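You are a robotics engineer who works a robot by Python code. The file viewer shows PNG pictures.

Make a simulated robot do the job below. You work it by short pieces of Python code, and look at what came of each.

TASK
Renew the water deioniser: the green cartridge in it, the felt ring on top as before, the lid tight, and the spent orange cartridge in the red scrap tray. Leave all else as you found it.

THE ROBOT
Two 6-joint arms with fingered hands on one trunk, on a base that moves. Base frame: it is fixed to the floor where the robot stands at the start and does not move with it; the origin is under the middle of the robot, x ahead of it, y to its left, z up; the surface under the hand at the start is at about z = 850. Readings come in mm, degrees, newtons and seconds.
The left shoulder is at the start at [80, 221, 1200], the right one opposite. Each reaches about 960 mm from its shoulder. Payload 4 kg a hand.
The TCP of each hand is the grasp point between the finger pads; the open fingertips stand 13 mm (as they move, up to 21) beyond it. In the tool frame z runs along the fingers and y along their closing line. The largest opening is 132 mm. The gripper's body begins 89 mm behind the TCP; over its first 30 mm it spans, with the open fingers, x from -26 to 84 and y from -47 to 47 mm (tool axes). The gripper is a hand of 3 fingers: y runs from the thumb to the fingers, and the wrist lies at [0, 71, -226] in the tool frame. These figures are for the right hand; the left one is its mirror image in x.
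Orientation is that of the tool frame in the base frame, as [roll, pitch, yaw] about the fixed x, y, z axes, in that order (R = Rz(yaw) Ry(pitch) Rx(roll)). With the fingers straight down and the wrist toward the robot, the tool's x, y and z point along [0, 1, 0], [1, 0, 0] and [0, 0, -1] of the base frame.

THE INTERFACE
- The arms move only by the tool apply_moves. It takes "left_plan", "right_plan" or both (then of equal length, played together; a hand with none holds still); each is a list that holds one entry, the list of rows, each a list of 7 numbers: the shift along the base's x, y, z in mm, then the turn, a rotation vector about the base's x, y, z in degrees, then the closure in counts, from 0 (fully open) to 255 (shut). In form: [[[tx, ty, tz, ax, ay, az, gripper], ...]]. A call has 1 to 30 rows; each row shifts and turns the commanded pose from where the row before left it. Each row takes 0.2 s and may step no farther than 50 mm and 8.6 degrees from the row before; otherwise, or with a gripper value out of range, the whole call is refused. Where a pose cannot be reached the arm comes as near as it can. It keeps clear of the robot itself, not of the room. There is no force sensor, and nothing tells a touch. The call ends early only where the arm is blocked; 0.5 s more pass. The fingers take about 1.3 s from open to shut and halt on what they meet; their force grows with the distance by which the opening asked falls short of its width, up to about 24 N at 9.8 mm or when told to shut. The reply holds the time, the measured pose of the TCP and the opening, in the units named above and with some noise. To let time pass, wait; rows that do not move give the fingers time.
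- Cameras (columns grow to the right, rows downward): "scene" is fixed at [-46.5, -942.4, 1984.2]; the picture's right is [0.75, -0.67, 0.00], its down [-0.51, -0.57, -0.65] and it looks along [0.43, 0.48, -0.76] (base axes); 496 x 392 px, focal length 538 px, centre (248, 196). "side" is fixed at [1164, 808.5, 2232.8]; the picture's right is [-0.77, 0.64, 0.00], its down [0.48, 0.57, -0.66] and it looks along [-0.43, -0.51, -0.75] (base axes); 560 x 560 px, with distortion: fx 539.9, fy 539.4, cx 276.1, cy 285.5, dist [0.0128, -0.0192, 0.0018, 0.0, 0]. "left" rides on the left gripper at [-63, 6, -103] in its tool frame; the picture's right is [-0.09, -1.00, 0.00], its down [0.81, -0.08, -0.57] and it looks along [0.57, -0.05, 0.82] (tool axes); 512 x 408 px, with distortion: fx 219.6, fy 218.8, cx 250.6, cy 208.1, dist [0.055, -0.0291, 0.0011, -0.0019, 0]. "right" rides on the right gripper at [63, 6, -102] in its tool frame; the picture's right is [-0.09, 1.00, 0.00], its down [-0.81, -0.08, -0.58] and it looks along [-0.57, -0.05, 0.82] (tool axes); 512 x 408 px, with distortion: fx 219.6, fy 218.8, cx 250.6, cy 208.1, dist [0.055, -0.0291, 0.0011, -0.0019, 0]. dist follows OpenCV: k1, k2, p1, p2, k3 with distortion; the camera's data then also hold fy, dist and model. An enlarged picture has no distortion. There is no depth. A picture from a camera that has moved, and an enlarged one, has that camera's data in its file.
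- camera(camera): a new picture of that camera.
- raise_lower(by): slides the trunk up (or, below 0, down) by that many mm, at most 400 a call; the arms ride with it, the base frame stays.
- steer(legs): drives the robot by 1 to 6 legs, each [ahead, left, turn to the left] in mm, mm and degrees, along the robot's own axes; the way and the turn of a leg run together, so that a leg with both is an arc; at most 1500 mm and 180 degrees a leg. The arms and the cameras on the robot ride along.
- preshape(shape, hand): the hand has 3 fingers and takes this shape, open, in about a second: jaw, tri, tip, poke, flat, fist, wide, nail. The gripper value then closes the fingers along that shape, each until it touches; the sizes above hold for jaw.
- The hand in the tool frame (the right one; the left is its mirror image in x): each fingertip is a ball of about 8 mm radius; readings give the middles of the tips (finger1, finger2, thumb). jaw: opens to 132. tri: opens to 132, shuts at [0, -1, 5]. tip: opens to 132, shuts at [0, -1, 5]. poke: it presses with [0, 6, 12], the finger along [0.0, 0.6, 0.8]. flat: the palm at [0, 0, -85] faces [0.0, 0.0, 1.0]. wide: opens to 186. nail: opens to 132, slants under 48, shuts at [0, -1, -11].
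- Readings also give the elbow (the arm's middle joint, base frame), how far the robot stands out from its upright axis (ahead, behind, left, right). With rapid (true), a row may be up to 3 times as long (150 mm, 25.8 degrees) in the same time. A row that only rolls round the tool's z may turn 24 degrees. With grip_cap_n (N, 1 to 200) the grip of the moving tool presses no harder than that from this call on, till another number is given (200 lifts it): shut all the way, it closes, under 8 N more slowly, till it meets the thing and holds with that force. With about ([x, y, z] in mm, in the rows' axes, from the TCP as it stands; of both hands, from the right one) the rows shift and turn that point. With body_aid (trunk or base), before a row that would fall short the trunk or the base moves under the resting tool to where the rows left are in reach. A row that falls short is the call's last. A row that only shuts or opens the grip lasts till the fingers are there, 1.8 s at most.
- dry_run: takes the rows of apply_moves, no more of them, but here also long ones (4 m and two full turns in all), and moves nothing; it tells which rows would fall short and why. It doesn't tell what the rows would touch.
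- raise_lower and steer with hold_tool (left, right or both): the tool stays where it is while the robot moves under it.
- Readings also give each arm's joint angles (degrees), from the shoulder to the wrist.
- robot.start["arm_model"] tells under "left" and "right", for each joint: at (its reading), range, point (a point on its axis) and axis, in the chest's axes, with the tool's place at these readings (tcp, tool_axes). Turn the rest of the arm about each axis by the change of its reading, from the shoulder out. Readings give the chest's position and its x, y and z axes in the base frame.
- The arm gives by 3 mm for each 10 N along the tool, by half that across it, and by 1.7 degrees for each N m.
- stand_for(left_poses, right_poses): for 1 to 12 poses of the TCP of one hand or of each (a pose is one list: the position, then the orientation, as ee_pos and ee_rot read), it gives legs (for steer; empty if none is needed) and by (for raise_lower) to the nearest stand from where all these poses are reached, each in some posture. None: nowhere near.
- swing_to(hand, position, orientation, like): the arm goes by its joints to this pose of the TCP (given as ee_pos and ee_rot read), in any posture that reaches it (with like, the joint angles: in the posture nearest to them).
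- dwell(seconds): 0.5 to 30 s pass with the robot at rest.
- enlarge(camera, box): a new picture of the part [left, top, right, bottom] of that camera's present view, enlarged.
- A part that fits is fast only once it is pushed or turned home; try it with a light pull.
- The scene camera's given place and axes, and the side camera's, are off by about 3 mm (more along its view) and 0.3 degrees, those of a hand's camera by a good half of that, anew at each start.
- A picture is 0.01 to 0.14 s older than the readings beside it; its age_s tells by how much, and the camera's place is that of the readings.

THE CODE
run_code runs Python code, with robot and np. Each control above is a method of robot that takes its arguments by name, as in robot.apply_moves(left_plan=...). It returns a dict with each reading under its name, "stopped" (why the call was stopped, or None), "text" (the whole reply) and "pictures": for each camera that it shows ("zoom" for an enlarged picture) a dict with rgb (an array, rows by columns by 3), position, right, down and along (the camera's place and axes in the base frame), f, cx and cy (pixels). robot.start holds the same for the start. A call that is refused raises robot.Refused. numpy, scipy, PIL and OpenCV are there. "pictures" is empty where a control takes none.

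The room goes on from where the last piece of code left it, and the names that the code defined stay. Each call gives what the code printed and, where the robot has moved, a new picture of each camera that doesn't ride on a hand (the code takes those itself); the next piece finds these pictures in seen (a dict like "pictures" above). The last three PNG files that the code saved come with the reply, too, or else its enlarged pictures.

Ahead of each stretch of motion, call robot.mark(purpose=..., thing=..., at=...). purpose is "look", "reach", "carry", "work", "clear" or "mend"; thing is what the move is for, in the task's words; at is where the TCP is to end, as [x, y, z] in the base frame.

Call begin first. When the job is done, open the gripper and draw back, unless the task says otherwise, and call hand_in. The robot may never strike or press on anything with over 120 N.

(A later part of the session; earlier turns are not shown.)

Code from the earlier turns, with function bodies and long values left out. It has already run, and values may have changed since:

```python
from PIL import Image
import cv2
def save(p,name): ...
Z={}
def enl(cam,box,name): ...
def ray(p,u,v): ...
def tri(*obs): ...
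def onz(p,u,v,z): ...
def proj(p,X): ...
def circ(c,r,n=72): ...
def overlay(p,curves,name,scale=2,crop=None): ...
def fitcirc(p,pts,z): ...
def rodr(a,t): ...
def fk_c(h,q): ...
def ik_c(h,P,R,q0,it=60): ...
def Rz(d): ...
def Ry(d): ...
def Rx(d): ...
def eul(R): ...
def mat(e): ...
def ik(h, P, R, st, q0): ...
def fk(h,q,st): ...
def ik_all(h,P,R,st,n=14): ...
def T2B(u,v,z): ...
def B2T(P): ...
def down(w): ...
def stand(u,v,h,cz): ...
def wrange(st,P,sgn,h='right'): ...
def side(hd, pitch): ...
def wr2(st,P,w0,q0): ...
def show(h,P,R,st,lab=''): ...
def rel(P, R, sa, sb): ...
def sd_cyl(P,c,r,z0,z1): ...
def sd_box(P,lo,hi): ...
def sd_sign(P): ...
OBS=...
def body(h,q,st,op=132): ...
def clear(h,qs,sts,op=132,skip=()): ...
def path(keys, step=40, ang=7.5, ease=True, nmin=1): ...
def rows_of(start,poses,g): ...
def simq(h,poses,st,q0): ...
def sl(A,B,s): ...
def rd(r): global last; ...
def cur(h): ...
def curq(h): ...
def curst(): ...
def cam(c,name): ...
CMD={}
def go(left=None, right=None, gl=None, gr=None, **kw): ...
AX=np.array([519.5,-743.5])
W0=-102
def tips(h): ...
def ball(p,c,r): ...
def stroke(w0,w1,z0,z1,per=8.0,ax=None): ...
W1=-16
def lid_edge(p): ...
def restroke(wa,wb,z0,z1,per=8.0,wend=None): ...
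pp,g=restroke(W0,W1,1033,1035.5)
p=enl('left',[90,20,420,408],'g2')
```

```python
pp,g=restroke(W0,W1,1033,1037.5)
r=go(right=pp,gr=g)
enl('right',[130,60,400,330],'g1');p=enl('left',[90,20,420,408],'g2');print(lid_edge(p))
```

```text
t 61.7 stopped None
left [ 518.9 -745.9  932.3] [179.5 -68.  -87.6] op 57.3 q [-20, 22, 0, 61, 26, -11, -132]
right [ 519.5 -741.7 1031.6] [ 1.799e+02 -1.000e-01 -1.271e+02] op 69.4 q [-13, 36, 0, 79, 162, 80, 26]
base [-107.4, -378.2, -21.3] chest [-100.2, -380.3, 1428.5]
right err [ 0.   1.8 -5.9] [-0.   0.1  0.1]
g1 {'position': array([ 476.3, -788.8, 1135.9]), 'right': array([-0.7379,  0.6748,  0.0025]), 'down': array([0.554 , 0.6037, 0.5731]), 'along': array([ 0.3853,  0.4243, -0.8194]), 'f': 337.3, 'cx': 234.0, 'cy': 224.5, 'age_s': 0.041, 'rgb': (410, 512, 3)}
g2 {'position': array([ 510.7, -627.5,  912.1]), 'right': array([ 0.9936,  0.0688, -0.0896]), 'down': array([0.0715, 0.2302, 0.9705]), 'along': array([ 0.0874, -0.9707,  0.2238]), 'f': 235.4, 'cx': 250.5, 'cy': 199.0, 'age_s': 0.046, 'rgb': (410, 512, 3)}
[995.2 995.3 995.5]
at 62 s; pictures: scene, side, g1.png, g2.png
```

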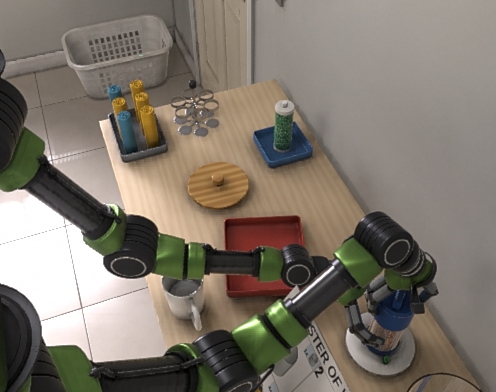

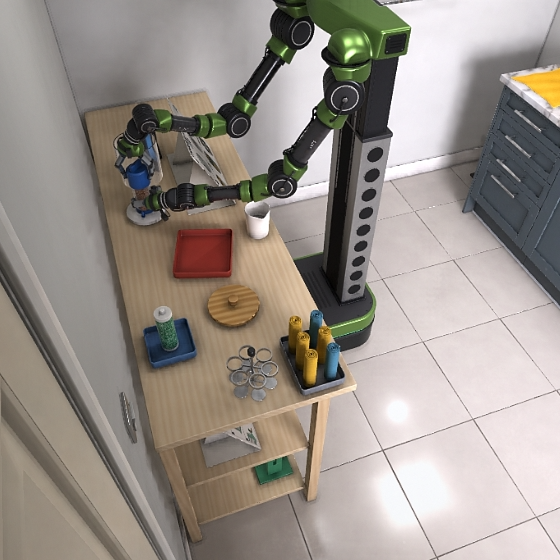

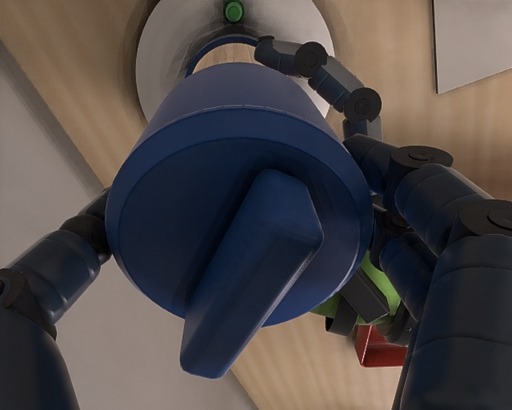

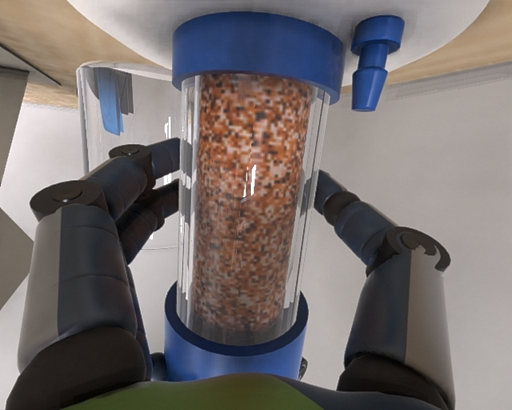

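```python
pp,g=restroke(W0,W1,1034,1037)
r=go(right=pp,gr=g)
enl('right',[130,60,400,330],'g1');p=enl('left',[90,20,420,408],'g2');print(lid_edge(p))
```

```text
t 68.6 stopped None
left [ 518.5 -746.2  932.3] [179.8 -68.  -87.8] op 57.2 q [-20, 23, 0, 61, 26, -11, -132]
right [ 518.9 -742.3 1032.5] [ 1.80e+02  1.00e-01 -1.27e+02] op 68.8 q [-13, 36, 0, 79, 162, 79, 26]
base [-107.4, -378.2, -21.3] chest [-100.6, -380.3, 1429.4]
right err [-0.6  1.2 -4.5] [ 0.1 -0.1  0.2]
g1 {'position': array([ 477.8, -788. , 1136. ]), 'right': array([-0.7396,  0.673 ,  0.001 ]), 'down': array([0.5499, 0.6034, 0.5775]), 'along': array([ 0.388 ,  0.4277, -0.8164]), 'f': 337.3, 'cx': 234.0, 'cy': 224.5, 'age_s': 0.034, 'rgb': (410, 512, 3)}
g2 {'position': array([ 510.4, -627.8,  912.1]), 'right': array([ 0.9937,  0.068 , -0.0891]), 'down': array([0.0713, 0.2298, 0.9706]), 'along': array([ 0.0866, -0.9708,  0.2234]), 'f': 235.4, 'cx': 250.5, 'cy': 199.0, 'age_s': 0.038, 'rgb': (410, 512, 3)}
[995.7 995.8 996.1]
at 69 s; pictures: scene, side, g1.png, g2.png
```

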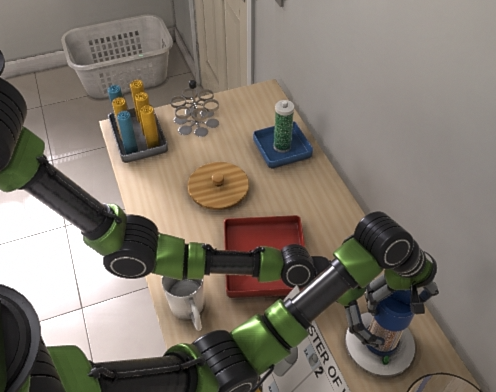

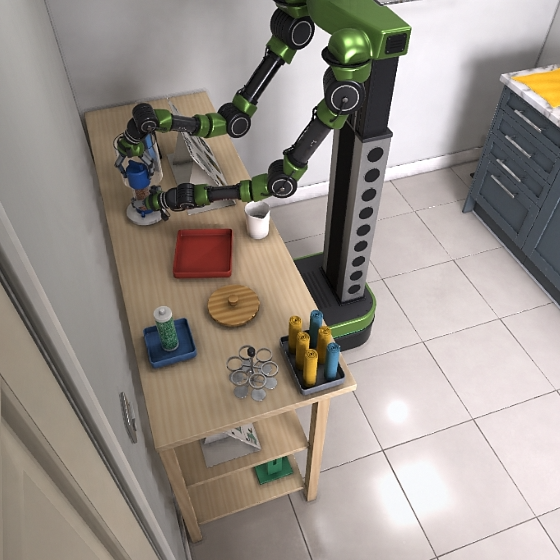

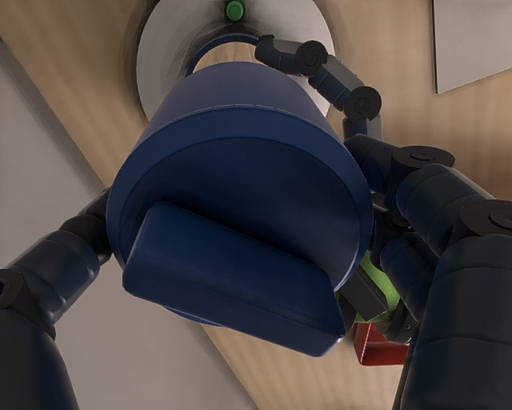

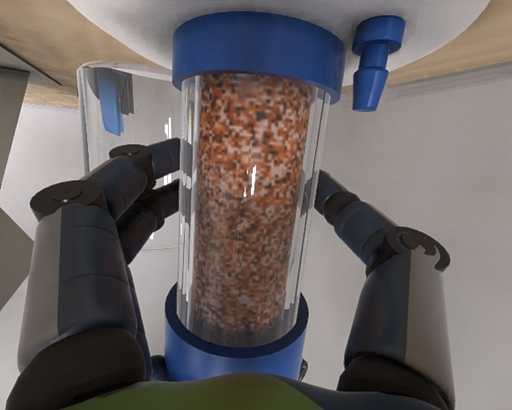

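```python
pp,g=restroke(W0,W1,1035,1038.5)
r=go(right=pp,gr=g)
enl('right',[130,60,400,330],'g1');p=enl('left',[90,20,420,408],'g2');print(lid_edge(p))
```

```text
t 74.8 stopped None
left [ 518.6 -746.2  932.3] [179.5 -68.1 -87.6] op 56.9 q [-20, 23, 0, 61, 27, -11, -132]
right [ 520.1 -743.3 1035.2] [ 1.800e+02  1.000e-01 -1.271e+02] op 69.0 q [-13, 36, 0, 80, 162, 80, 26]
base [-107.4, -378.2, -21.3] chest [-100.6, -380.3, 1429.4]
right err [ 0.6  0.2 -3.3] [ 0.1 -0.1  0.1]
g1 {'position': array([ 476.5, -789.7, 1137. ]), 'right': array([-0.7389,  0.6738, -0.0015]), 'down': array([0.5497, 0.604 , 0.577 ]), 'along': array([ 0.3897,  0.4255, -0.8167]), 'f': 337.3, 'cx': 234.0, 'cy': 224.5, 'age_s': 0.045, 'rgb': (410, 512, 3)}
g2 {'position': array([ 510.5, -627.8,  912.1]), 'right': array([ 0.9937,  0.0679, -0.0899]), 'down': array([0.072 , 0.2304, 0.9704]), 'along': array([ 0.0866, -0.9707,  0.224 ]), 'f': 235.4, 'cx': 250.5, 'cy': 199.0, 'age_s': 0.016, 'rgb': (410, 512, 3)}
[996.7 996.8 997. ]
at 75 s; pictures: scene, side, g1.png, g2.png
```

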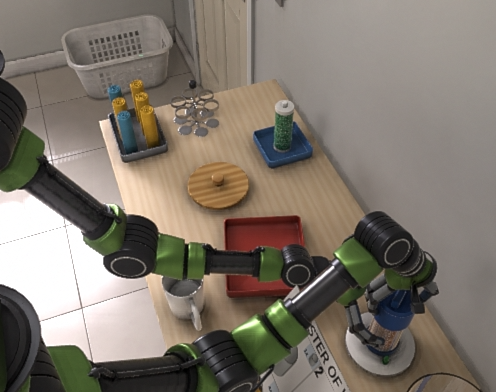

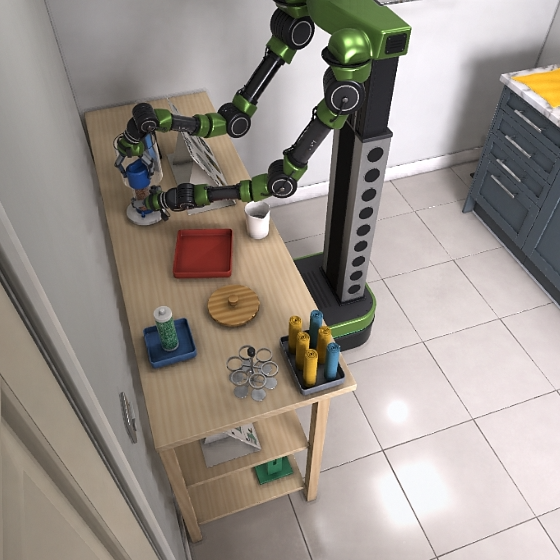

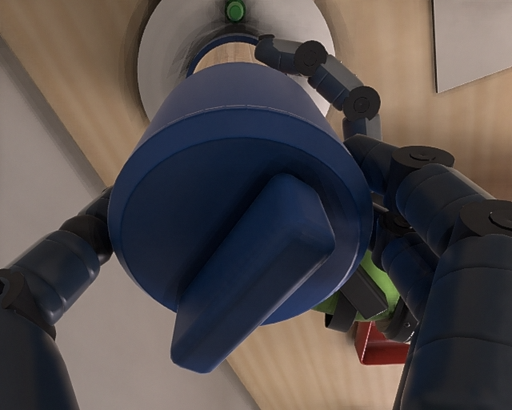

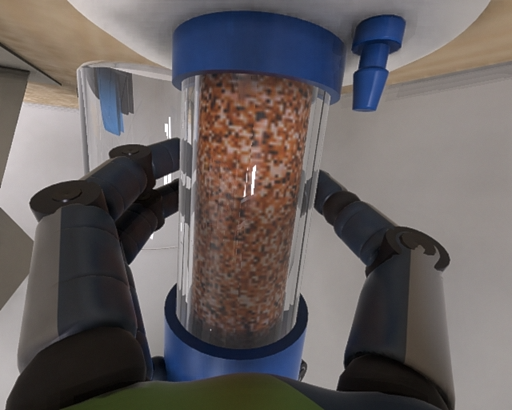

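```python
pp,g=restroke(W0,W1,1036,1039.5)
r=go(right=pp,gr=g)
enl('right',[130,60,400,330],'g1');p=enl('left',[90,20,420,408],'g2');print(lid_edge(p))
```

```text
t 81.0 stopped None
left [ 518.4 -746.3  932.3] [179.5 -68.1 -87.6] op 56.7 q [-20, 23, 0, 60, 27, -11, -132]
right [ 519. -742. 1036.] [ 179.7    0.2 -127.1] op 69.1 q [-13, 36, 0, 80, 162, 80, 26]
base [-107.4, -378.2, -21.3] chest [-100.9, -379.9, 1429.4]
right err [-0.5  1.5 -3.5] [0.3 0.1 0.1]
g1 {'position': array([ 476.6, -787.8, 1137.5]), 'right': array([-0.7381,  0.6746,  0.0032]), 'down': array([0.5524, 0.6016, 0.5771]), 'along': array([ 0.3874,  0.4277, -0.8167]), 'f': 337.3, 'cx': 234.0, 'cy': 224.5, 'age_s': 0.04, 'rgb': (410, 512, 3)}
g2 {'position': array([ 510.3, -627.9,  912. ]), 'right': array([ 0.9937,  0.0677, -0.0898]), 'down': array([0.072 , 0.2306, 0.9703]), 'along': array([ 0.0865, -0.9706,  0.2242]), 'f': 235.4, 'cx': 250.5, 'cy': 199.0, 'age_s': 0.044, 'rgb': (410, 512, 3)}
[997.3 997.6 997.7]
at 81 s; pictures: scene, side, g1.png, g2.png
```

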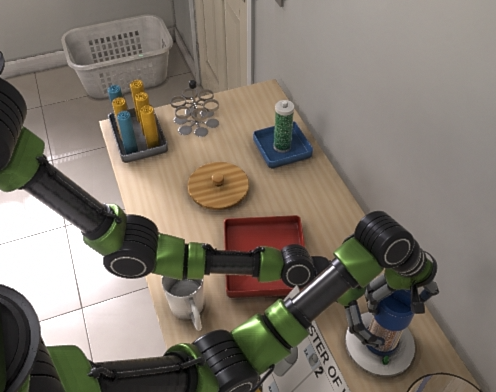

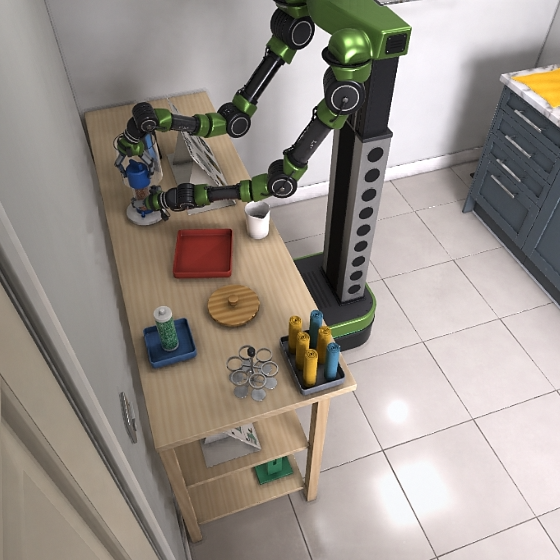

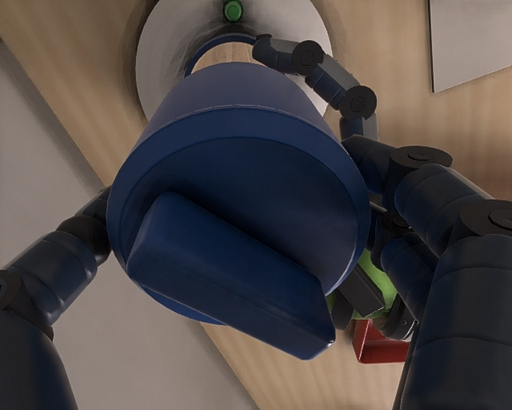

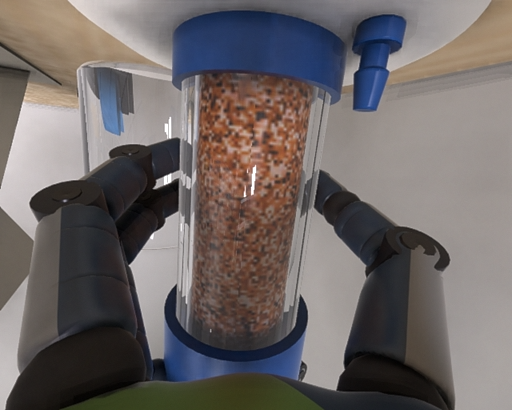

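```python
p=enl('left',[170,270,310,390],'g2')
im=np.asarray(p['rgb']).astype(np.float32);im=(255*(im/255)**0.55).astype(np.uint8)
Image.fromarray(cv2.resize(im,None,fx=2,fy=2,interpolation=cv2.INTER_CUBIC)).save('o1.png')
```

```text
g2 {'position': array([ 510.3, -627.9,  912. ]), 'right': array([ 0.9937,  0.0677, -0.0898]), 'down': array([0.072 , 0.2306, 0.9703]), 'along': array([ 0.0865, -0.9706,  0.2242]), 'f': 771.9, 'cx': 292.0, 'cy': -215.5, 'age_s': 0.044, 'rgb': (410, 512, 3)}
at 81 s; pictures: g2.png, o1.png
```

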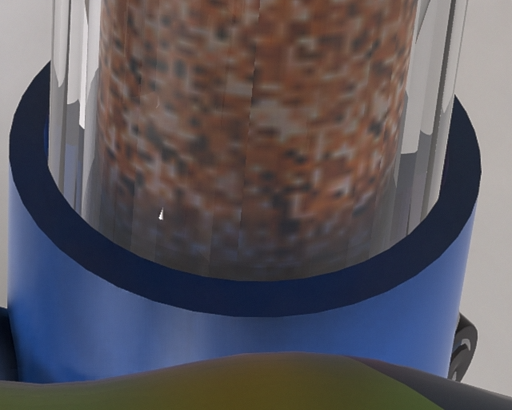

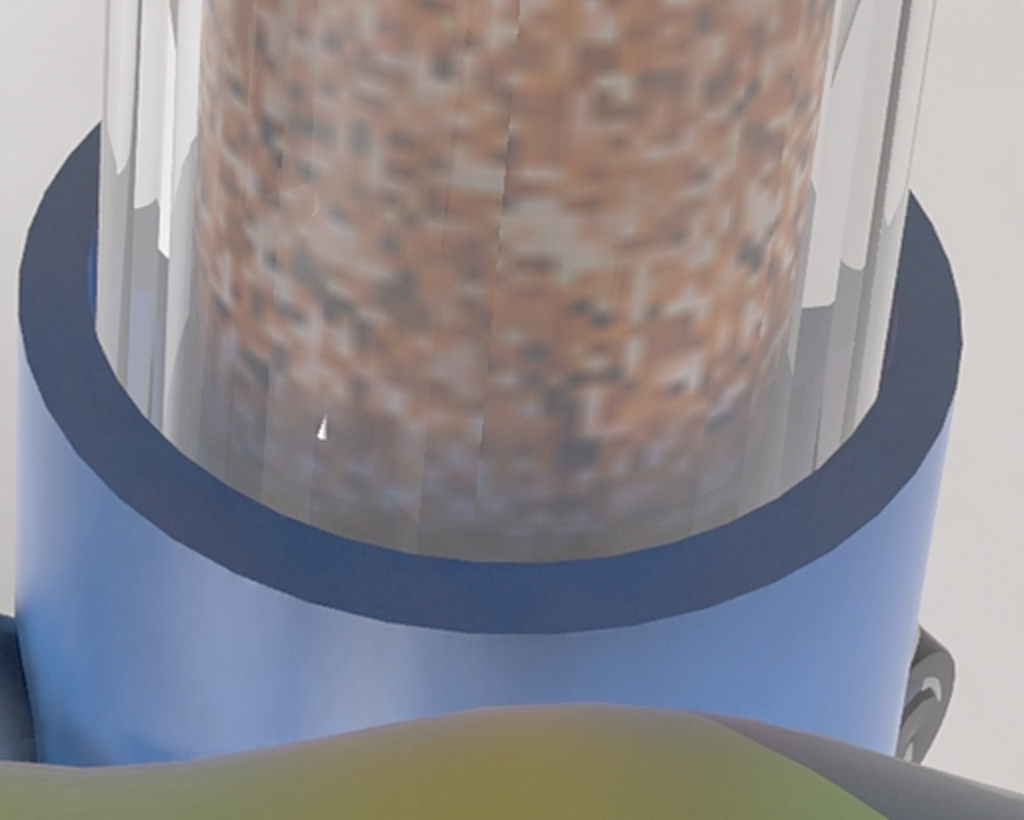

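```python
pp,g=restroke(W0,W1,1036,1039.5)
r=go(right=pp,gr=g)
p=enl('left',[90,20,420,408],'g2');print(lid_edge(p))
```

```text
t 87.4 stopped None
left [ 517.8 -746.9  932.4] [179.5 -68.1 -87.6] op 56.9 q [-20, 23, 0, 61, 27, -11, -132]
right [ 519.7 -740.8 1035.7] [ 180.     0.2 -126.9] op 68.5 q [-13, 36, 0, 80, 162, 80, 26]
base [-107.4, -378.2, -21.3] chest [-100.2, -380.1, 1429.4]
right err [ 0.2  2.7 -3.8] [ 0.2 -0.1  0.3]
g2 {'position': array([ 510.4, -628. ,  912.1]), 'right': array([ 0.9936,  0.0678, -0.0904]), 'down': array([0.0725, 0.2311, 0.9702]), 'along': array([ 0.0867, -0.9705,  0.2247]), 'f': 235.4, 'cx': 250.5, 'cy': 199.0, 'age_s': 0.021, 'rgb': (410, 512, 3)}
[998.2 998.6 998.8]
at 87 s; pictures: scene, side, g2.png
```

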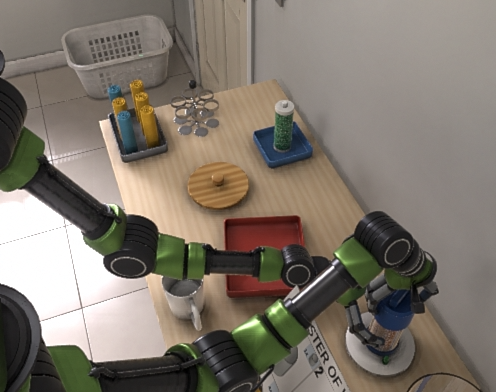

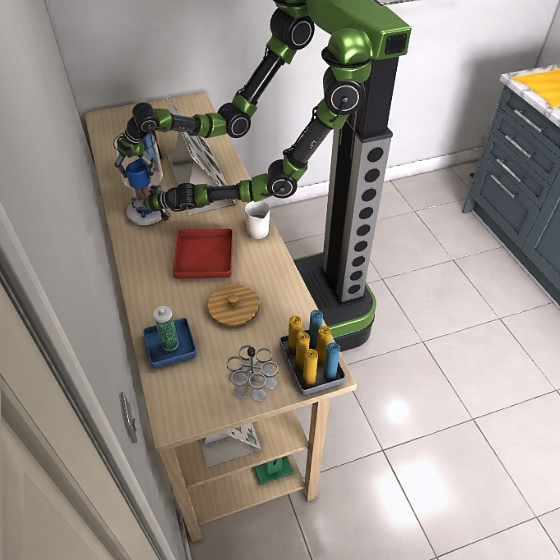

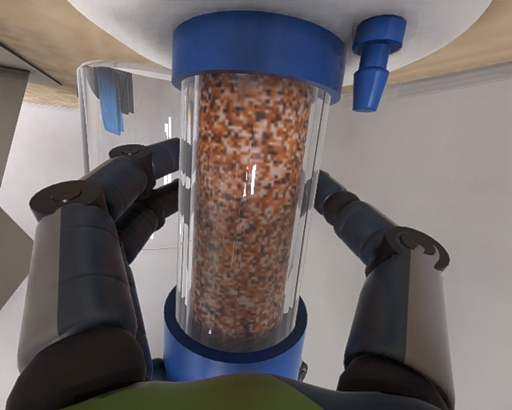

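```python
p=enl('scene',[330,270,450,390],'g1');q=enl('side',[115,150,175,230],'g3')
def blend(a,b,name):
    A=cv2.cvtColor(np.asarray(a['rgb']).astype(np.uint8),cv2.COLOR_RGB2GRAY);B=cv2.cvtColor(np.asarray(b['rgb']).astype(np.uint8),cv2.COLOR_RGB2GRAY)
    Image.fromarray(cv2.resize(np.dstack([A,B,B]),None,fx=1.6,fy=1.6,interpolation=cv2.INTER_CUBIC)).save(name)
blend(Z['a2'],p,'o1.png');blend(Z['d1'],q,'o2.png')
print(last['left_fingertips'],last['right_fingertips'])
```

```text
g1 {'position': array([ -46.5, -942.4, 1984.2]), 'right': array([ 0.7463, -0.6656,  0.    ]), 'down': array([-0.508 , -0.5696, -0.6462]), 'along': array([ 0.4301,  0.4822, -0.7632]), 'f': 1759.1, 'cx': -215.9, 'cy': -241.7, 'age_s': 0.026, 'rgb': (392, 496, 3)}
g3 {'position': array([1164. ,  808.5, 2232.8]), 'right': array([-0.7652,  0.6438,  0.    ]), 'down': array([ 0.4823,  0.5732, -0.6624]), 'along': array([-0.4265, -0.5069, -0.7491]), 'f': 3773.4, 'cx': 1195.6, 'cy': 948.3, 'age_s': 0.024, 'rgb': (560, 560, 3)}
[[-11.5, 39.2, 4.8], [12.4, 36.5, 4.6], [0.1, -36.2, 4.4]] [[11.2, 45.6, 4.6], [-12.1, 44.4, 5.1], [0.1, -42.2, 3.9]]
at 87 s; pictures: g3.png, o1.png, o2.png
```

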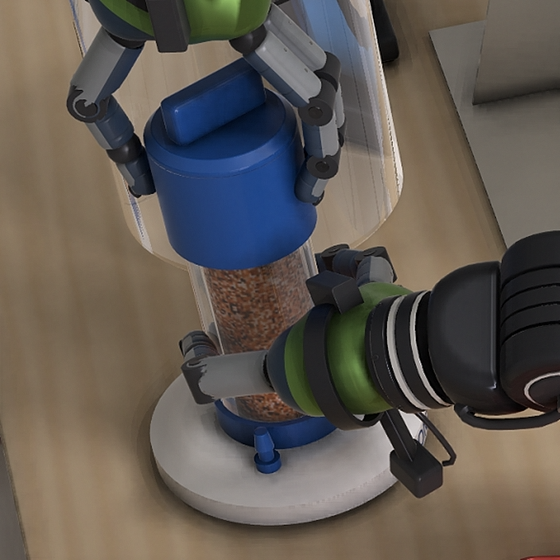

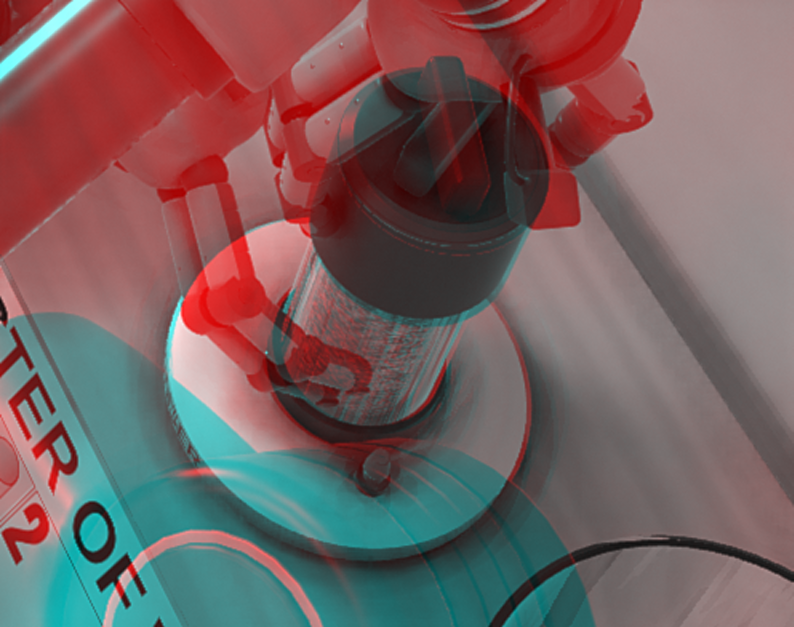

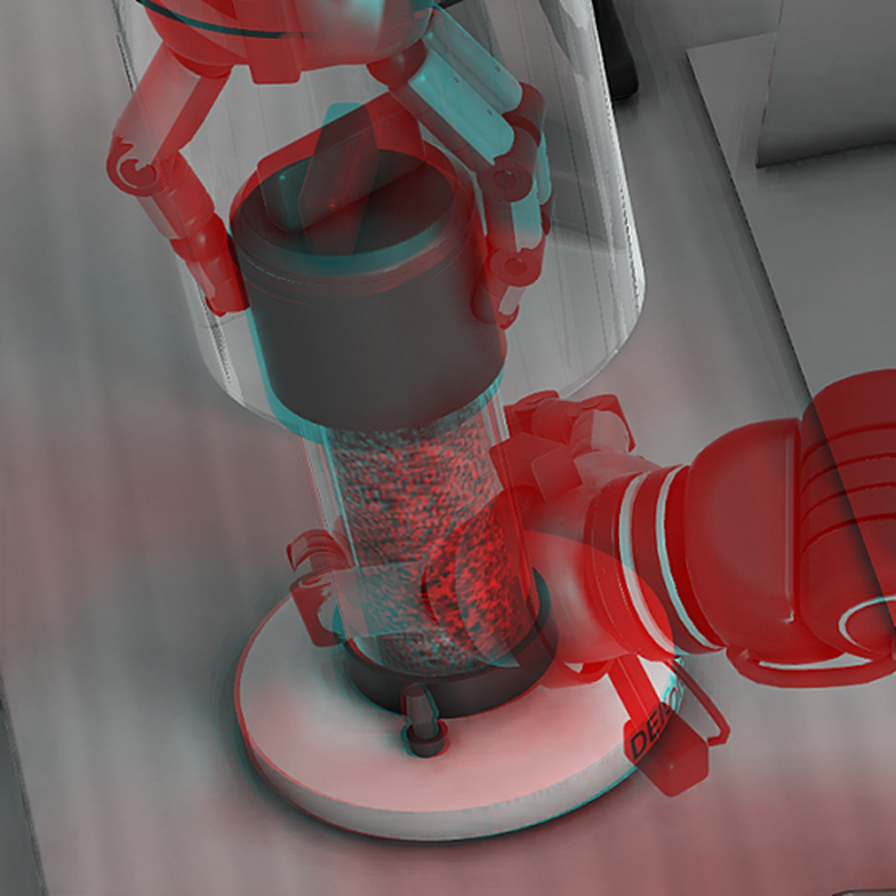

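```python
AX=np.array([518.8,-742.6])
pp,g=restroke(W0,W1,1036,1039.5)
r=go(right=pp,gr=g)
p=enl('left',[90,20,420,408],'g2');print(lid_edge(p))
```

```text
t 93.6 stopped None
left [ 518.1 -746.9  932.2] [179.5 -68.1 -87.7] op 56.9 q [-20, 22, 0, 61, 27, -11, -132]
right [ 519.4 -741.3 1034.6] [ 1.799e+02  1.000e-01 -1.270e+02] op 68.5 q [-13, 36, 0, 80, 162, 80, 26]
base [-107.4, -378.2, -21.3] chest [-100.9, -379.1, 1429.6]
right err [ 0.6  1.3 -4.9] [0.1 0.  0.2]
g2 {'position': array([ 510.7, -628. ,  912. ]), 'right': array([ 0.9936,  0.0671, -0.0909]), 'down': array([0.0732, 0.2304, 0.9703]), 'along': array([ 0.0862, -0.9707,  0.2239]), 'f': 235.4, 'cx': 250.5, 'cy': 199.0, 'age_s': 0.033, 'rgb': (410, 512, 3)}
[998.2 998.4 984.3]
at 94 s; pictures: scene, side, g2.png
```

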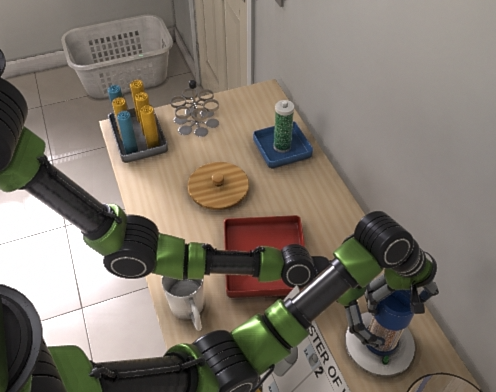

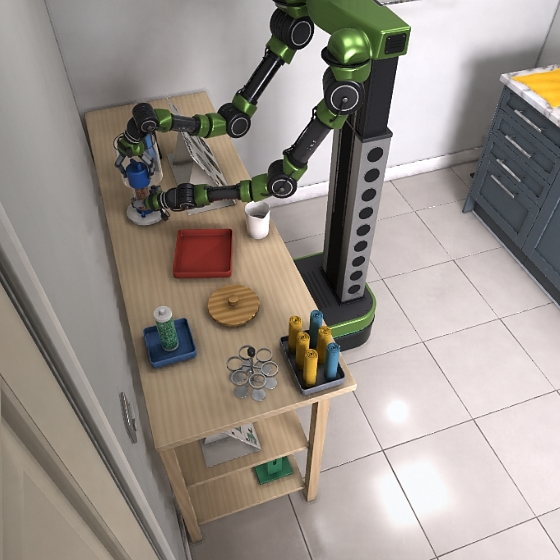

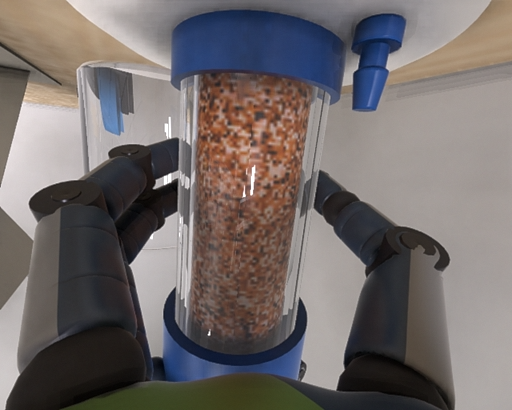

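```python
q_old=Z['g3'];q=enl('side',[115,150,175,230],'g4')
def edge_prof(p,x0,x1,y0,y1):
    im=np.asarray(p['rgb']).astype(np.float32);b=(im[...,2]-im[...,0])[y0:y1,x0:x1].mean(1)
    g=np.gradient(b);i=g.argmin();w=np.clip(-g[i-2:i+3],0,None);return y0+(np.arange(i-2,i+3)*w).sum()/w.sum()
for n,p in (('start',Z['d1']),('860',q_old),('946',q)):
    print(n,'lid edge',round(edge_prof(p,222,238,255,295),2),'nozzle foot',round(edge_prof(p,260,270,462,485),2))
print(proj(q,[[*AX,990],[*AX,1000]]))
print(last['right_fingertips'])
```

```text
g4 {'position': array([1164. ,  808.5, 2232.8]), 'right': array([-0.7652,  0.6438,  0.    ]), 'down': array([ 0.4823,  0.5732, -0.6624]), 'along': array([-0.4265, -0.5069, -0.7491]), 'f': 3773.4, 'cx': 1195.6, 'cy': 948.3, 'age_s': 0.036, 'rgb': (560, 560, 3)}
start lid edge 280.87 nozzle foot 472.85
860 lid edge 269.29 nozzle foot 472.8
946 lid edge 269.04 nozzle foot 473.08
[[239.39397836 234.22985627]
 [235.78530085 218.94254608]]
[[11.2, 45.6, 4.6], [-12.6, 42.5, 5.3], [0.1, -42.2, 3.9]]
at 94 s; pictures: g4.png
```

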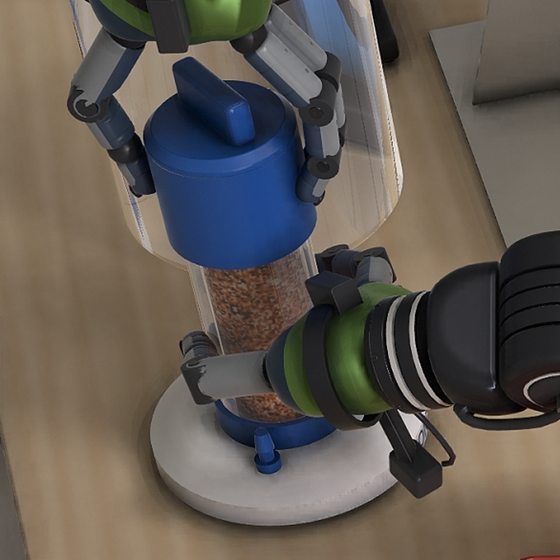

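```python
def lidz():
    q=robot.enlarge(camera='side',box=[115,150,175,230])['pictures']['zoom']
    a=edge_prof(q,222,238,235,295);b=edge_prof(q,260,270,462,485)
    print('lid rise',round(((b-a)-(472.85-280.87))/1.53,2),'nozzle',round(b,2));return q
pp,g=restroke(W0,W1,1036,1040)
r=go(right=pp,gr=g)
p=enl('left',[90,20,420,408],'g2');print(lid_edge(p));q=lidz()
```

```text
t 100.2 stopped None
left [ 518.2 -746.5  932.3] [179.5 -68.1 -87.6] op 56.8 q [-20, 23, 0, 61, 27, -11, -132]
right [ 519.  -741.5 1033.6] [ 1.799e+02 -1.000e-01 -1.268e+02] op 69.0 q [-13, 36, 0, 80, 162, 80, 26]
base [-107.4, -378.2, -21.3] chest [-101.0, -378.6, 1429.7]
right err [ 0.2  1.1 -6.4] [-0.   0.1  0.4]
g2 {'position': array([ 510.8, -627.6,  912. ]), 'right': array([ 0.9936,  0.0675, -0.0908]), 'down': array([0.073 , 0.2306, 0.9703]), 'along': array([ 0.0865, -0.9707,  0.2242]), 'f': 235.4, 'cx': 250.5, 'cy': 199.0, 'age_s': 0.043, 'rgb': (410, 512, 3)}
[999.8 999.8 984.8]
lid rise 8.66 nozzle 473.83
at 100 s; pictures: scene, side, g2.png
```

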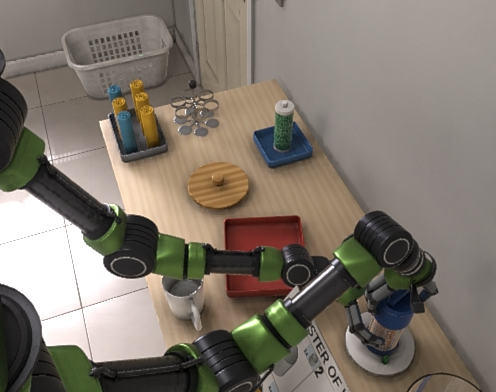

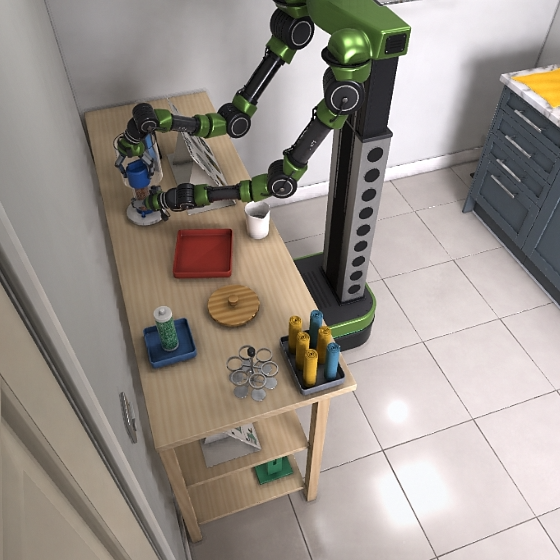

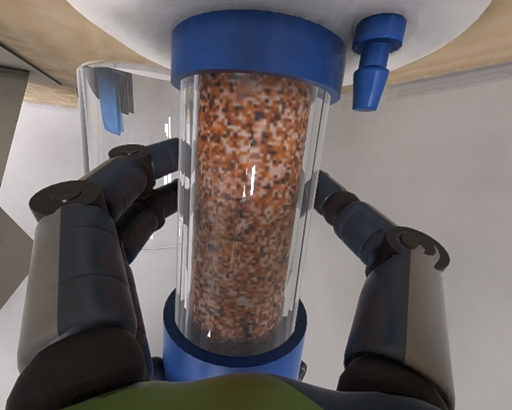

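```python
pp,g=restroke(W0,W1,1039,1043)
r=go(right=pp,gr=g)
p=enl('left',[90,20,420,408],'g2');print(lid_edge(p));q=lidz()
```

```text
t 106.7 stopped None
left [ 518.1 -746.4  932.3] [179.5 -68.  -87.6] op 56.8 q [-20, 23, 0, 60, 27, -11, -133]
right [ 517.2 -743.6 1040.8] [-1.800e+02  1.000e-01 -1.269e+02] op 69.1 q [-13, 36, 0, 81, 162, 80, 25]
base [-107.4, -378.2, -21.3] chest [-100.7, -379.7, 1428.6]
right err [-1.6 -1.  -2.2] [ 0.1 -0.1  0.3]
g2 {'position': array([ 510.7, -627.5,  912.2]), 'right': array([ 0.9936,  0.0683, -0.0898]), 'down': array([0.072 , 0.2295, 0.9706]), 'along': array([ 0.0869, -0.9709,  0.223 ]), 'f': 235.4, 'cx': 250.5, 'cy': 199.0, 'age_s': 0.036, 'rgb': (410, 512, 3)}
[ 987.1  985.  1004.9]
lid rise 16.42 nozzle 473.97
at 107 s; pictures: scene, side, g2.png
```

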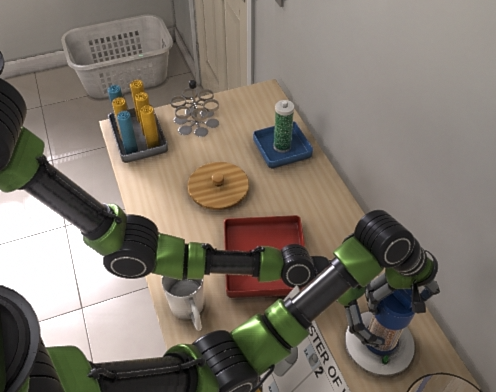

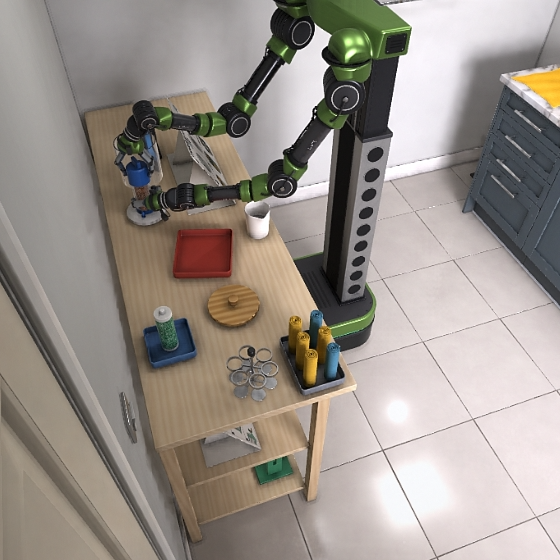

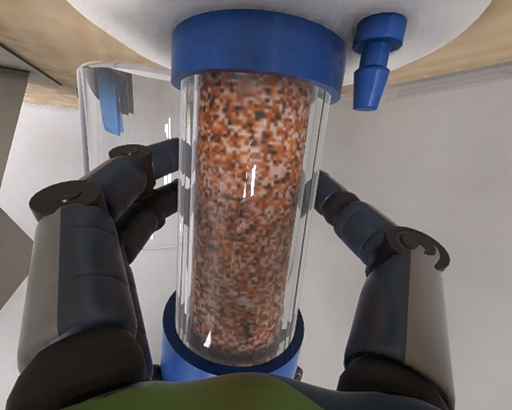

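```python
enl('left',[170,270,310,390],'g2');enl('right',[130,60,400,330],'lidgrip');enl('side',[115,150,175,230],'g3')
print(last['right_fingertips'])
```

```text
g2 {'position': array([ 510.7, -627.5,  912.2]), 'right': array([ 0.9936,  0.0683, -0.0898]), 'down': array([0.072 , 0.2295, 0.9706]), 'along': array([ 0.0869, -0.9709,  0.223 ]), 'f': 771.9, 'cx': 292.0, 'cy': -215.5, 'age_s': 0.036, 'rgb': (410, 512, 3)}
lidgrip {'position': array([ 474.5, -790.1, 1144.1]), 'right': array([-0.7423,  0.6701, -0.0022]), 'down': array([0.5456, 0.6064, 0.5784]), 'along': array([ 0.389 ,  0.4282, -0.8158]), 'f': 337.3, 'cx': 234.0, 'cy': 224.5, 'age_s': 0.032, 'rgb': (410, 512, 3)}
g3 {'position': array([1164. ,  808.5, 2232.8]), 'right': array([-0.7652,  0.6438,  0.    ]), 'down': array([ 0.4823,  0.5732, -0.6624]), 'along': array([-0.4265, -0.5069, -0.7491]), 'f': 3773.4, 'cx': 1195.6, 'cy': 948.3, 'age_s': 0.039, 'rgb': (560, 560, 3)}
[[11.2, 45.6, 4.6], [-11.6, 44.3, 4.9], [0.1, -42.2, 3.9]]
at 107 s; pictures: g2.png, lidgrip.png, g3.png
```

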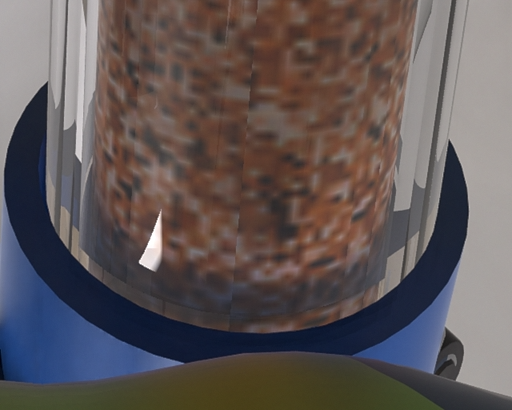

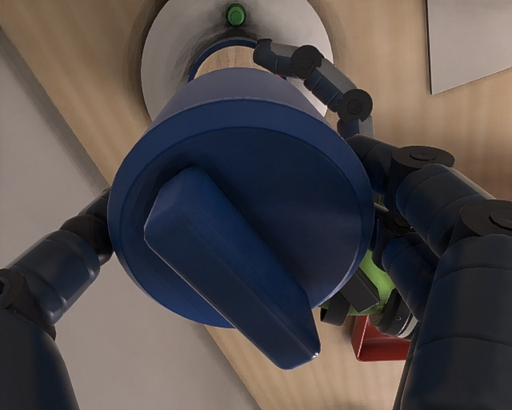

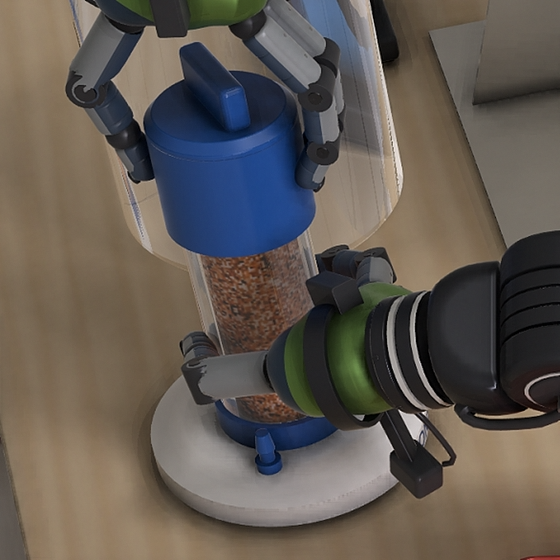

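```python
LIDFREE=dict(cmd=CMD['right'],meas=cur('right'))
P,R=CMD['right']
pp=[(P+[0,0,dz],down(w)) for dz,w in ((5,-16),(15,-16),(32,-16.5),(55,-18),(78,-20),(90,-21))]
robot.mark(purpose='carry',thing='deioniser lid',at=[float(x) for x in pp[-1][0]])
r=go(right=pp,gr=255)
enl('side',[110,140,170,210],'g3');enl('scene',[360,260,440,340],'g1');enl('right',[130,30,400,330],'g2')
```

```text
t 108.5 stopped None
left [ 518.1 -746.5  932.3] [179.5 -68.  -87.6] op 56.8 q [-20, 23, 0, 60, 27, -11, -133]
right [ 516.6 -743.6 1131.6] [-179.9   -0.2 -131.8] op 69.1 q [-13, 43, 0, 84, 159, 92, 26]
base [-107.4, -378.2, -21.3] chest [-100.7, -380.1, 1428.6]
right err [-2.2 -1.  -1.4] [-0.2  0.1  0.4]
g3 {'position': array([1164. ,  808.5, 2232.8]), 'right': array([-0.7652,  0.6438,  0.    ]), 'down': array([ 0.4823,  0.5732, -0.6624]), 'along': array([-0.4265, -0.5069, -0.7491]), 'f': 4312.5, 'cx': 1366.5, 'cy': 1163.8, 'age_s': 0.033, 'rgb': (560, 560, 3)}
g1 {'position': array([ -46.5, -942.4, 1984.2]), 'right': array([ 0.7463, -0.6656,  0.    ]), 'down': array([-0.508 , -0.5696, -0.6462]), 'along': array([ 0.4301,  0.4822, -0.7632]), 'f': 2638.7, 'cx': -496.8, 'cy': -313.6, 'age_s': 0.035, 'rgb': (392, 496, 3)}
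g2 {'position': array([ 470.4, -785.3, 1232.7]), 'right': array([-0.6802,  0.7331, -0.0008]), 'down': array([0.5994, 0.5569, 0.5749]), 'along': array([ 0.422 ,  0.3905, -0.8182]), 'f': 304.2, 'cx': 236.1, 'cy': 242.6, 'age_s': 0.025, 'rgb': (410, 512, 3)}
at 108 s; pictures: scene, side, g3.png, g1.png, g2.png
```

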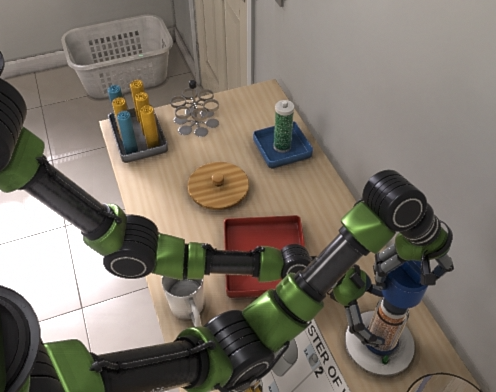

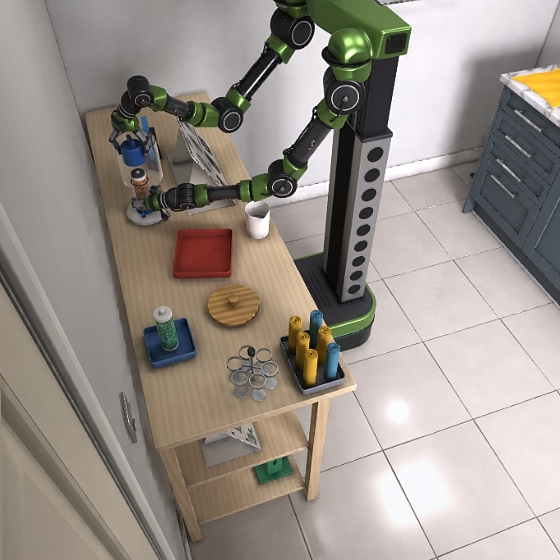

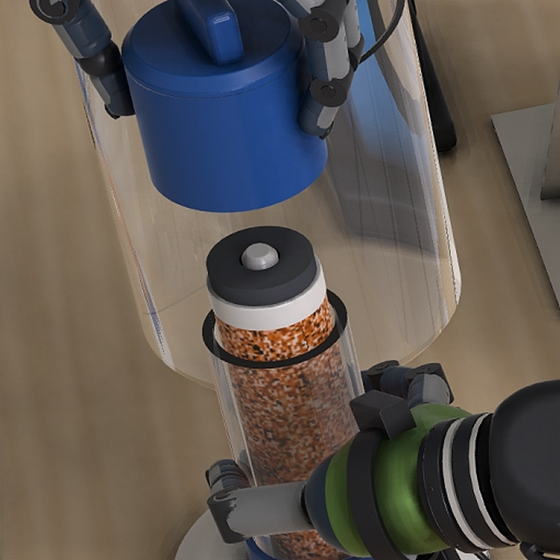

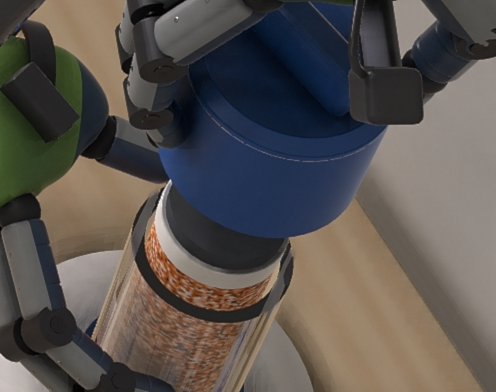

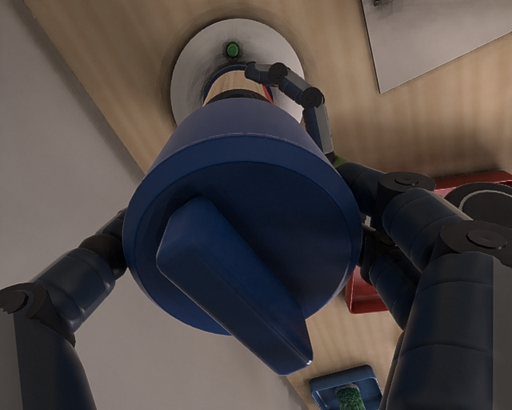

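```python
p=enl('side',[120,160,156,196],'ring1')
def fitcirc3(p,pts,r=None,c=None):
    pass
# side camera offset from the lid's first measurement
print('ring top',[ (z,fitcirc(Z['g3'],[(207,264),(220,238),(258,226),(297,232),(316,256),(300,281),(258,293),(222,285)],z)[:2]) for z in (1030,1035,1040)])
print('tube rim',[ (z,fitcirc(Z['g3'],[(203,330),(222,357),(265,368),(315,357),(347,317),(335,293),(212,309)],z)[:2]) for z in (995,1000,1005)])
print('cap low',[ (z,fitcirc(Z['g3'],[(213,310),(230,325),(262,331),(300,322),(322,303)],z)[:2]) for z in (1012,1016,1020)])
print('cap top',[ (z,fitcirc(Z['g3'],[(208,285),(228,302),(262,307),(300,297),(322,273)],z)[:2]) for z in (1024,1028,1032)])
print('lid start bottom',[ (z,fitcirc(Z['d1'],[(168,252),(190,274),(230,281),(280,269),(312,240)],z)[:2]) for z in (986,990,994)])
print('green top',[ (z,fitcirc(Z['b1'],[(154,155),(172,118),(215,105),(255,116),(273,146),(255,183),(213,197),(170,185)],z)[:2]) for z in (1005,1010,1015)])
print('green bottom',[ (z,fitcirc(Z['b1'],[(209,372),(228,396),(262,403),(300,390),(319,360)],z)[:2]) for z in (850,853,856)])
print('green top scene',[ (z,fitcirc(Z['b2'],[(204,73),(218,53),(247,46),(277,54),(291,75),(277,94),(247,102),(217,93)],z)[:2]) for z in (1005,1010,1015)])
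print('green bottom scene',[ (z,fitcirc(Z['b2'],[(195,265),(207,282),(235,290),(262,284),(276,268)],z)[:2]) for z in (850,853,856)])
```

```text
ring1 {'position': array([1164. ,  808.5, 2232.8]), 'right': array([-0.7652,  0.6438,  0.    ]), 'down': array([ 0.4823,  0.5732, -0.6624]), 'along': array([-0.4265, -0.5069, -0.7491]), 'f': 8370.1, 'cx': 2420.6, 'cy': 1949.1, 'age_s': 0.033, 'rgb': (560, 560, 3)}
ring top [(1030, (array([ 510.3, -753.3]), np.float64(25.2))), (1035, (array([ 513. , -746.8]), np.float64(25.1))), (1040, (array([ 515.8, -740.3]), np.float64(25.0)))]
tube rim [(995, (array([ 511.2, -751.7]), np.float64(33.0))), (1000, (array([ 513.9, -745.4]), np.float64(32.8))), (1005, (array([ 516.5, -739.1]), np.float64(32.7)))]
cap low [(1012, (array([ 512.2, -749.9]), np.float64(25.9))), (1016, (array([ 514.3, -744.9]), np.float64(25.8))), (1020, (array([ 516.5, -739.6]), np.float64(25.7)))]
cap top [(1024, (array([ 510.6, -751.2]), np.float64(26.2))), (1028, (array([ 512.8, -746.1]), np.float64(26.1))), (1032, (array([ 514.9, -740.9]), np.float64(26.0)))]
lid start bottom [(986, (array([ 516.5, -746.9]), np.float64(38.7))), (990, (array([ 518.6, -741.8]), np.float64(38.6))), (994, (array([ 520.7, -736.9]), np.float64(38.5)))]
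green top [(1005, (array([ 785.8, -153.9]), np.float64(26.3))), (1010, (array([ 787.3, -149.9]), np.float64(26.2))), (1015, (array([ 788.9, -146. ]), np.float64(26.1)))]
green bottom [(850, (array([ 786.9, -152.6]), np.float64(26.2))), (853, (array([ 787.7, -150.6]), np.float64(26.3))), (856, (array([ 788.5, -148.4]), np.float64(26.1)))]
green top scene [(1005, (array([ 799.7, -147.4]), np.float64(25.8))), (1010, (array([ 795.3, -151.5]), np.float64(25.7))), (1015, (array([ 791. , -155.5]), np.float64(25.5)))]
green bottom scene [(850, (array([ 798.1, -149.4]), np.float64(26.7))), (853, (array([ 795.9, -151.5]), np.float64(26.7))), (856, (array([ 793.7, -153.6]), np.float64(26.6)))]
at 108 s; pictures: ring1.png
```

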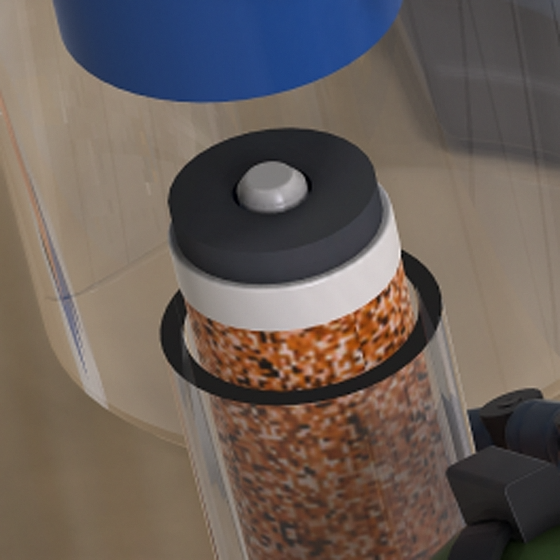

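```python
st=curst();AX=np.array([516.6,-742.0])
OBS['deio']=lambda P:np.minimum(np.minimum(sd_cyl(P,B2T([*AX,0])[:2],33,850,1004),sd_cyl(P,B2T([*AX,0])[:2],26,850,1045)),sd_cyl(P,B2T([*AX,0])[:2],75,850,872))
PARK=(T2B(735,-775,1135),down(-45))
ppR=path([CMD['right'],PARK],step=32)
qsR,e=simq('right',ppR,st,curq('right'));print(len(ppR),e,qsR[-1].round(),clear('right',qsR,st,op=70))
def L(hd,p,z,back=0): R=side(hd,p);return (np.array([*AX,z])-back*R[:,2],R)
ppL=path([CMD['left'],L(-70,34,985,6),L(-77,58,1030,4),L(-83,80,1036),L(-85,90,1028)],step=25,ang=7.5)
qs,e=simq('left',ppL,st,curq('left'));print(len(ppL),e);print(qs.round());print(clear('left',qs,st,op=104))
print(np.abs(side(-85,90)-down(5)).max())
def mutual(qL,qR):
    A,a=body('left',qL,st,104);B,b=body('right',qR,st,70)
    return round(float((np.linalg.norm(A[:,None]-B[None],axis=2)-a[:,None]-b[None]).min()))
print([mutual(q,qsR[-1]) for q in qs])
print([mutual(q,qsR[min(i+2,len(qsR)-1)]) for i,q in enumerate(qs)])
print(robot.dry_run(left_plan=[rows_of(CMD['left'],ppL,0)])['text'])
print(robot.dry_run(right_plan=[rows_of(CMD['right'],ppR,255)])['text'])
```

```text
10 0.0 [ 11.  43.   0.  85. 159.  93.  26.] {'deio': (74, 0, 1), 'sign': (90, 4, 13), 'can': (93, 5, 0), 'wall': (98, 0, 2)}
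12 0.0
[[ -20.   22.    0.   64.   19.  -15. -126.]
 [ -20.   22.    0.   71.   12.  -25. -122.]
 [ -20.   23.    0.   76.    7.  -35. -122.]
 [ -21.   26.    0.   78.    4.  -44. -124.]
 [ -22.   30.    0.   78.    1.  -52. -126.]
 [ -23.   33.    0.   76.   -2.  -58. -129.]
 [ -24.   36.    0.   74.   -5.  -62. -132.]
 [ -26.   40.    0.   70.   -9.  -66. -135.]
 [ -27.   43.    0.   66.  -13.  -68. -138.]
 [ -29.   46.    0.   61.  -17.  -70. -140.]
 [ -31.   49.    0.   55.  -22.  -70. -142.]
 [ -31.   50.    0.   52.  -24.  -70. -142.]]
{'deio': (14, 0, 3), 'sign': (33, 0, 10), 'table': (55, 0, 8), 'jug': (55, 0, 12)}
1.1102230246251565e-16
[246, 235, 224, 216, 211, 207, 190, 172, 150, 128, 106, 99]
[144, 137, 135, 139, 152, 173, 183, 172, 150, 128, 106, 99]
left hand would fall short: row 8, 9, 10, 11 (row 8: the arm would meet the other arm; short by 1.0 mm and 4.0 degrees; the last pose is in reach with the trunk moved by -400.0 mm; with body_aid the robot looks for a place from which the rows are in reach)
left fingertips at the last pose, as now bent (base frame): [[482.0, -720.0, 1023.0], [477.0, -744.0, 1023.0], [551.0, -753.0, 1024.0]]
every row is in reach
right fingertips at the last pose, as now bent (base frame): [[374.0, -953.0, 1129.0], [397.0, -944.0, 1129.0], [421.0, -1027.0, 1130.0]]
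at 108 s; pictures: scene, side
```

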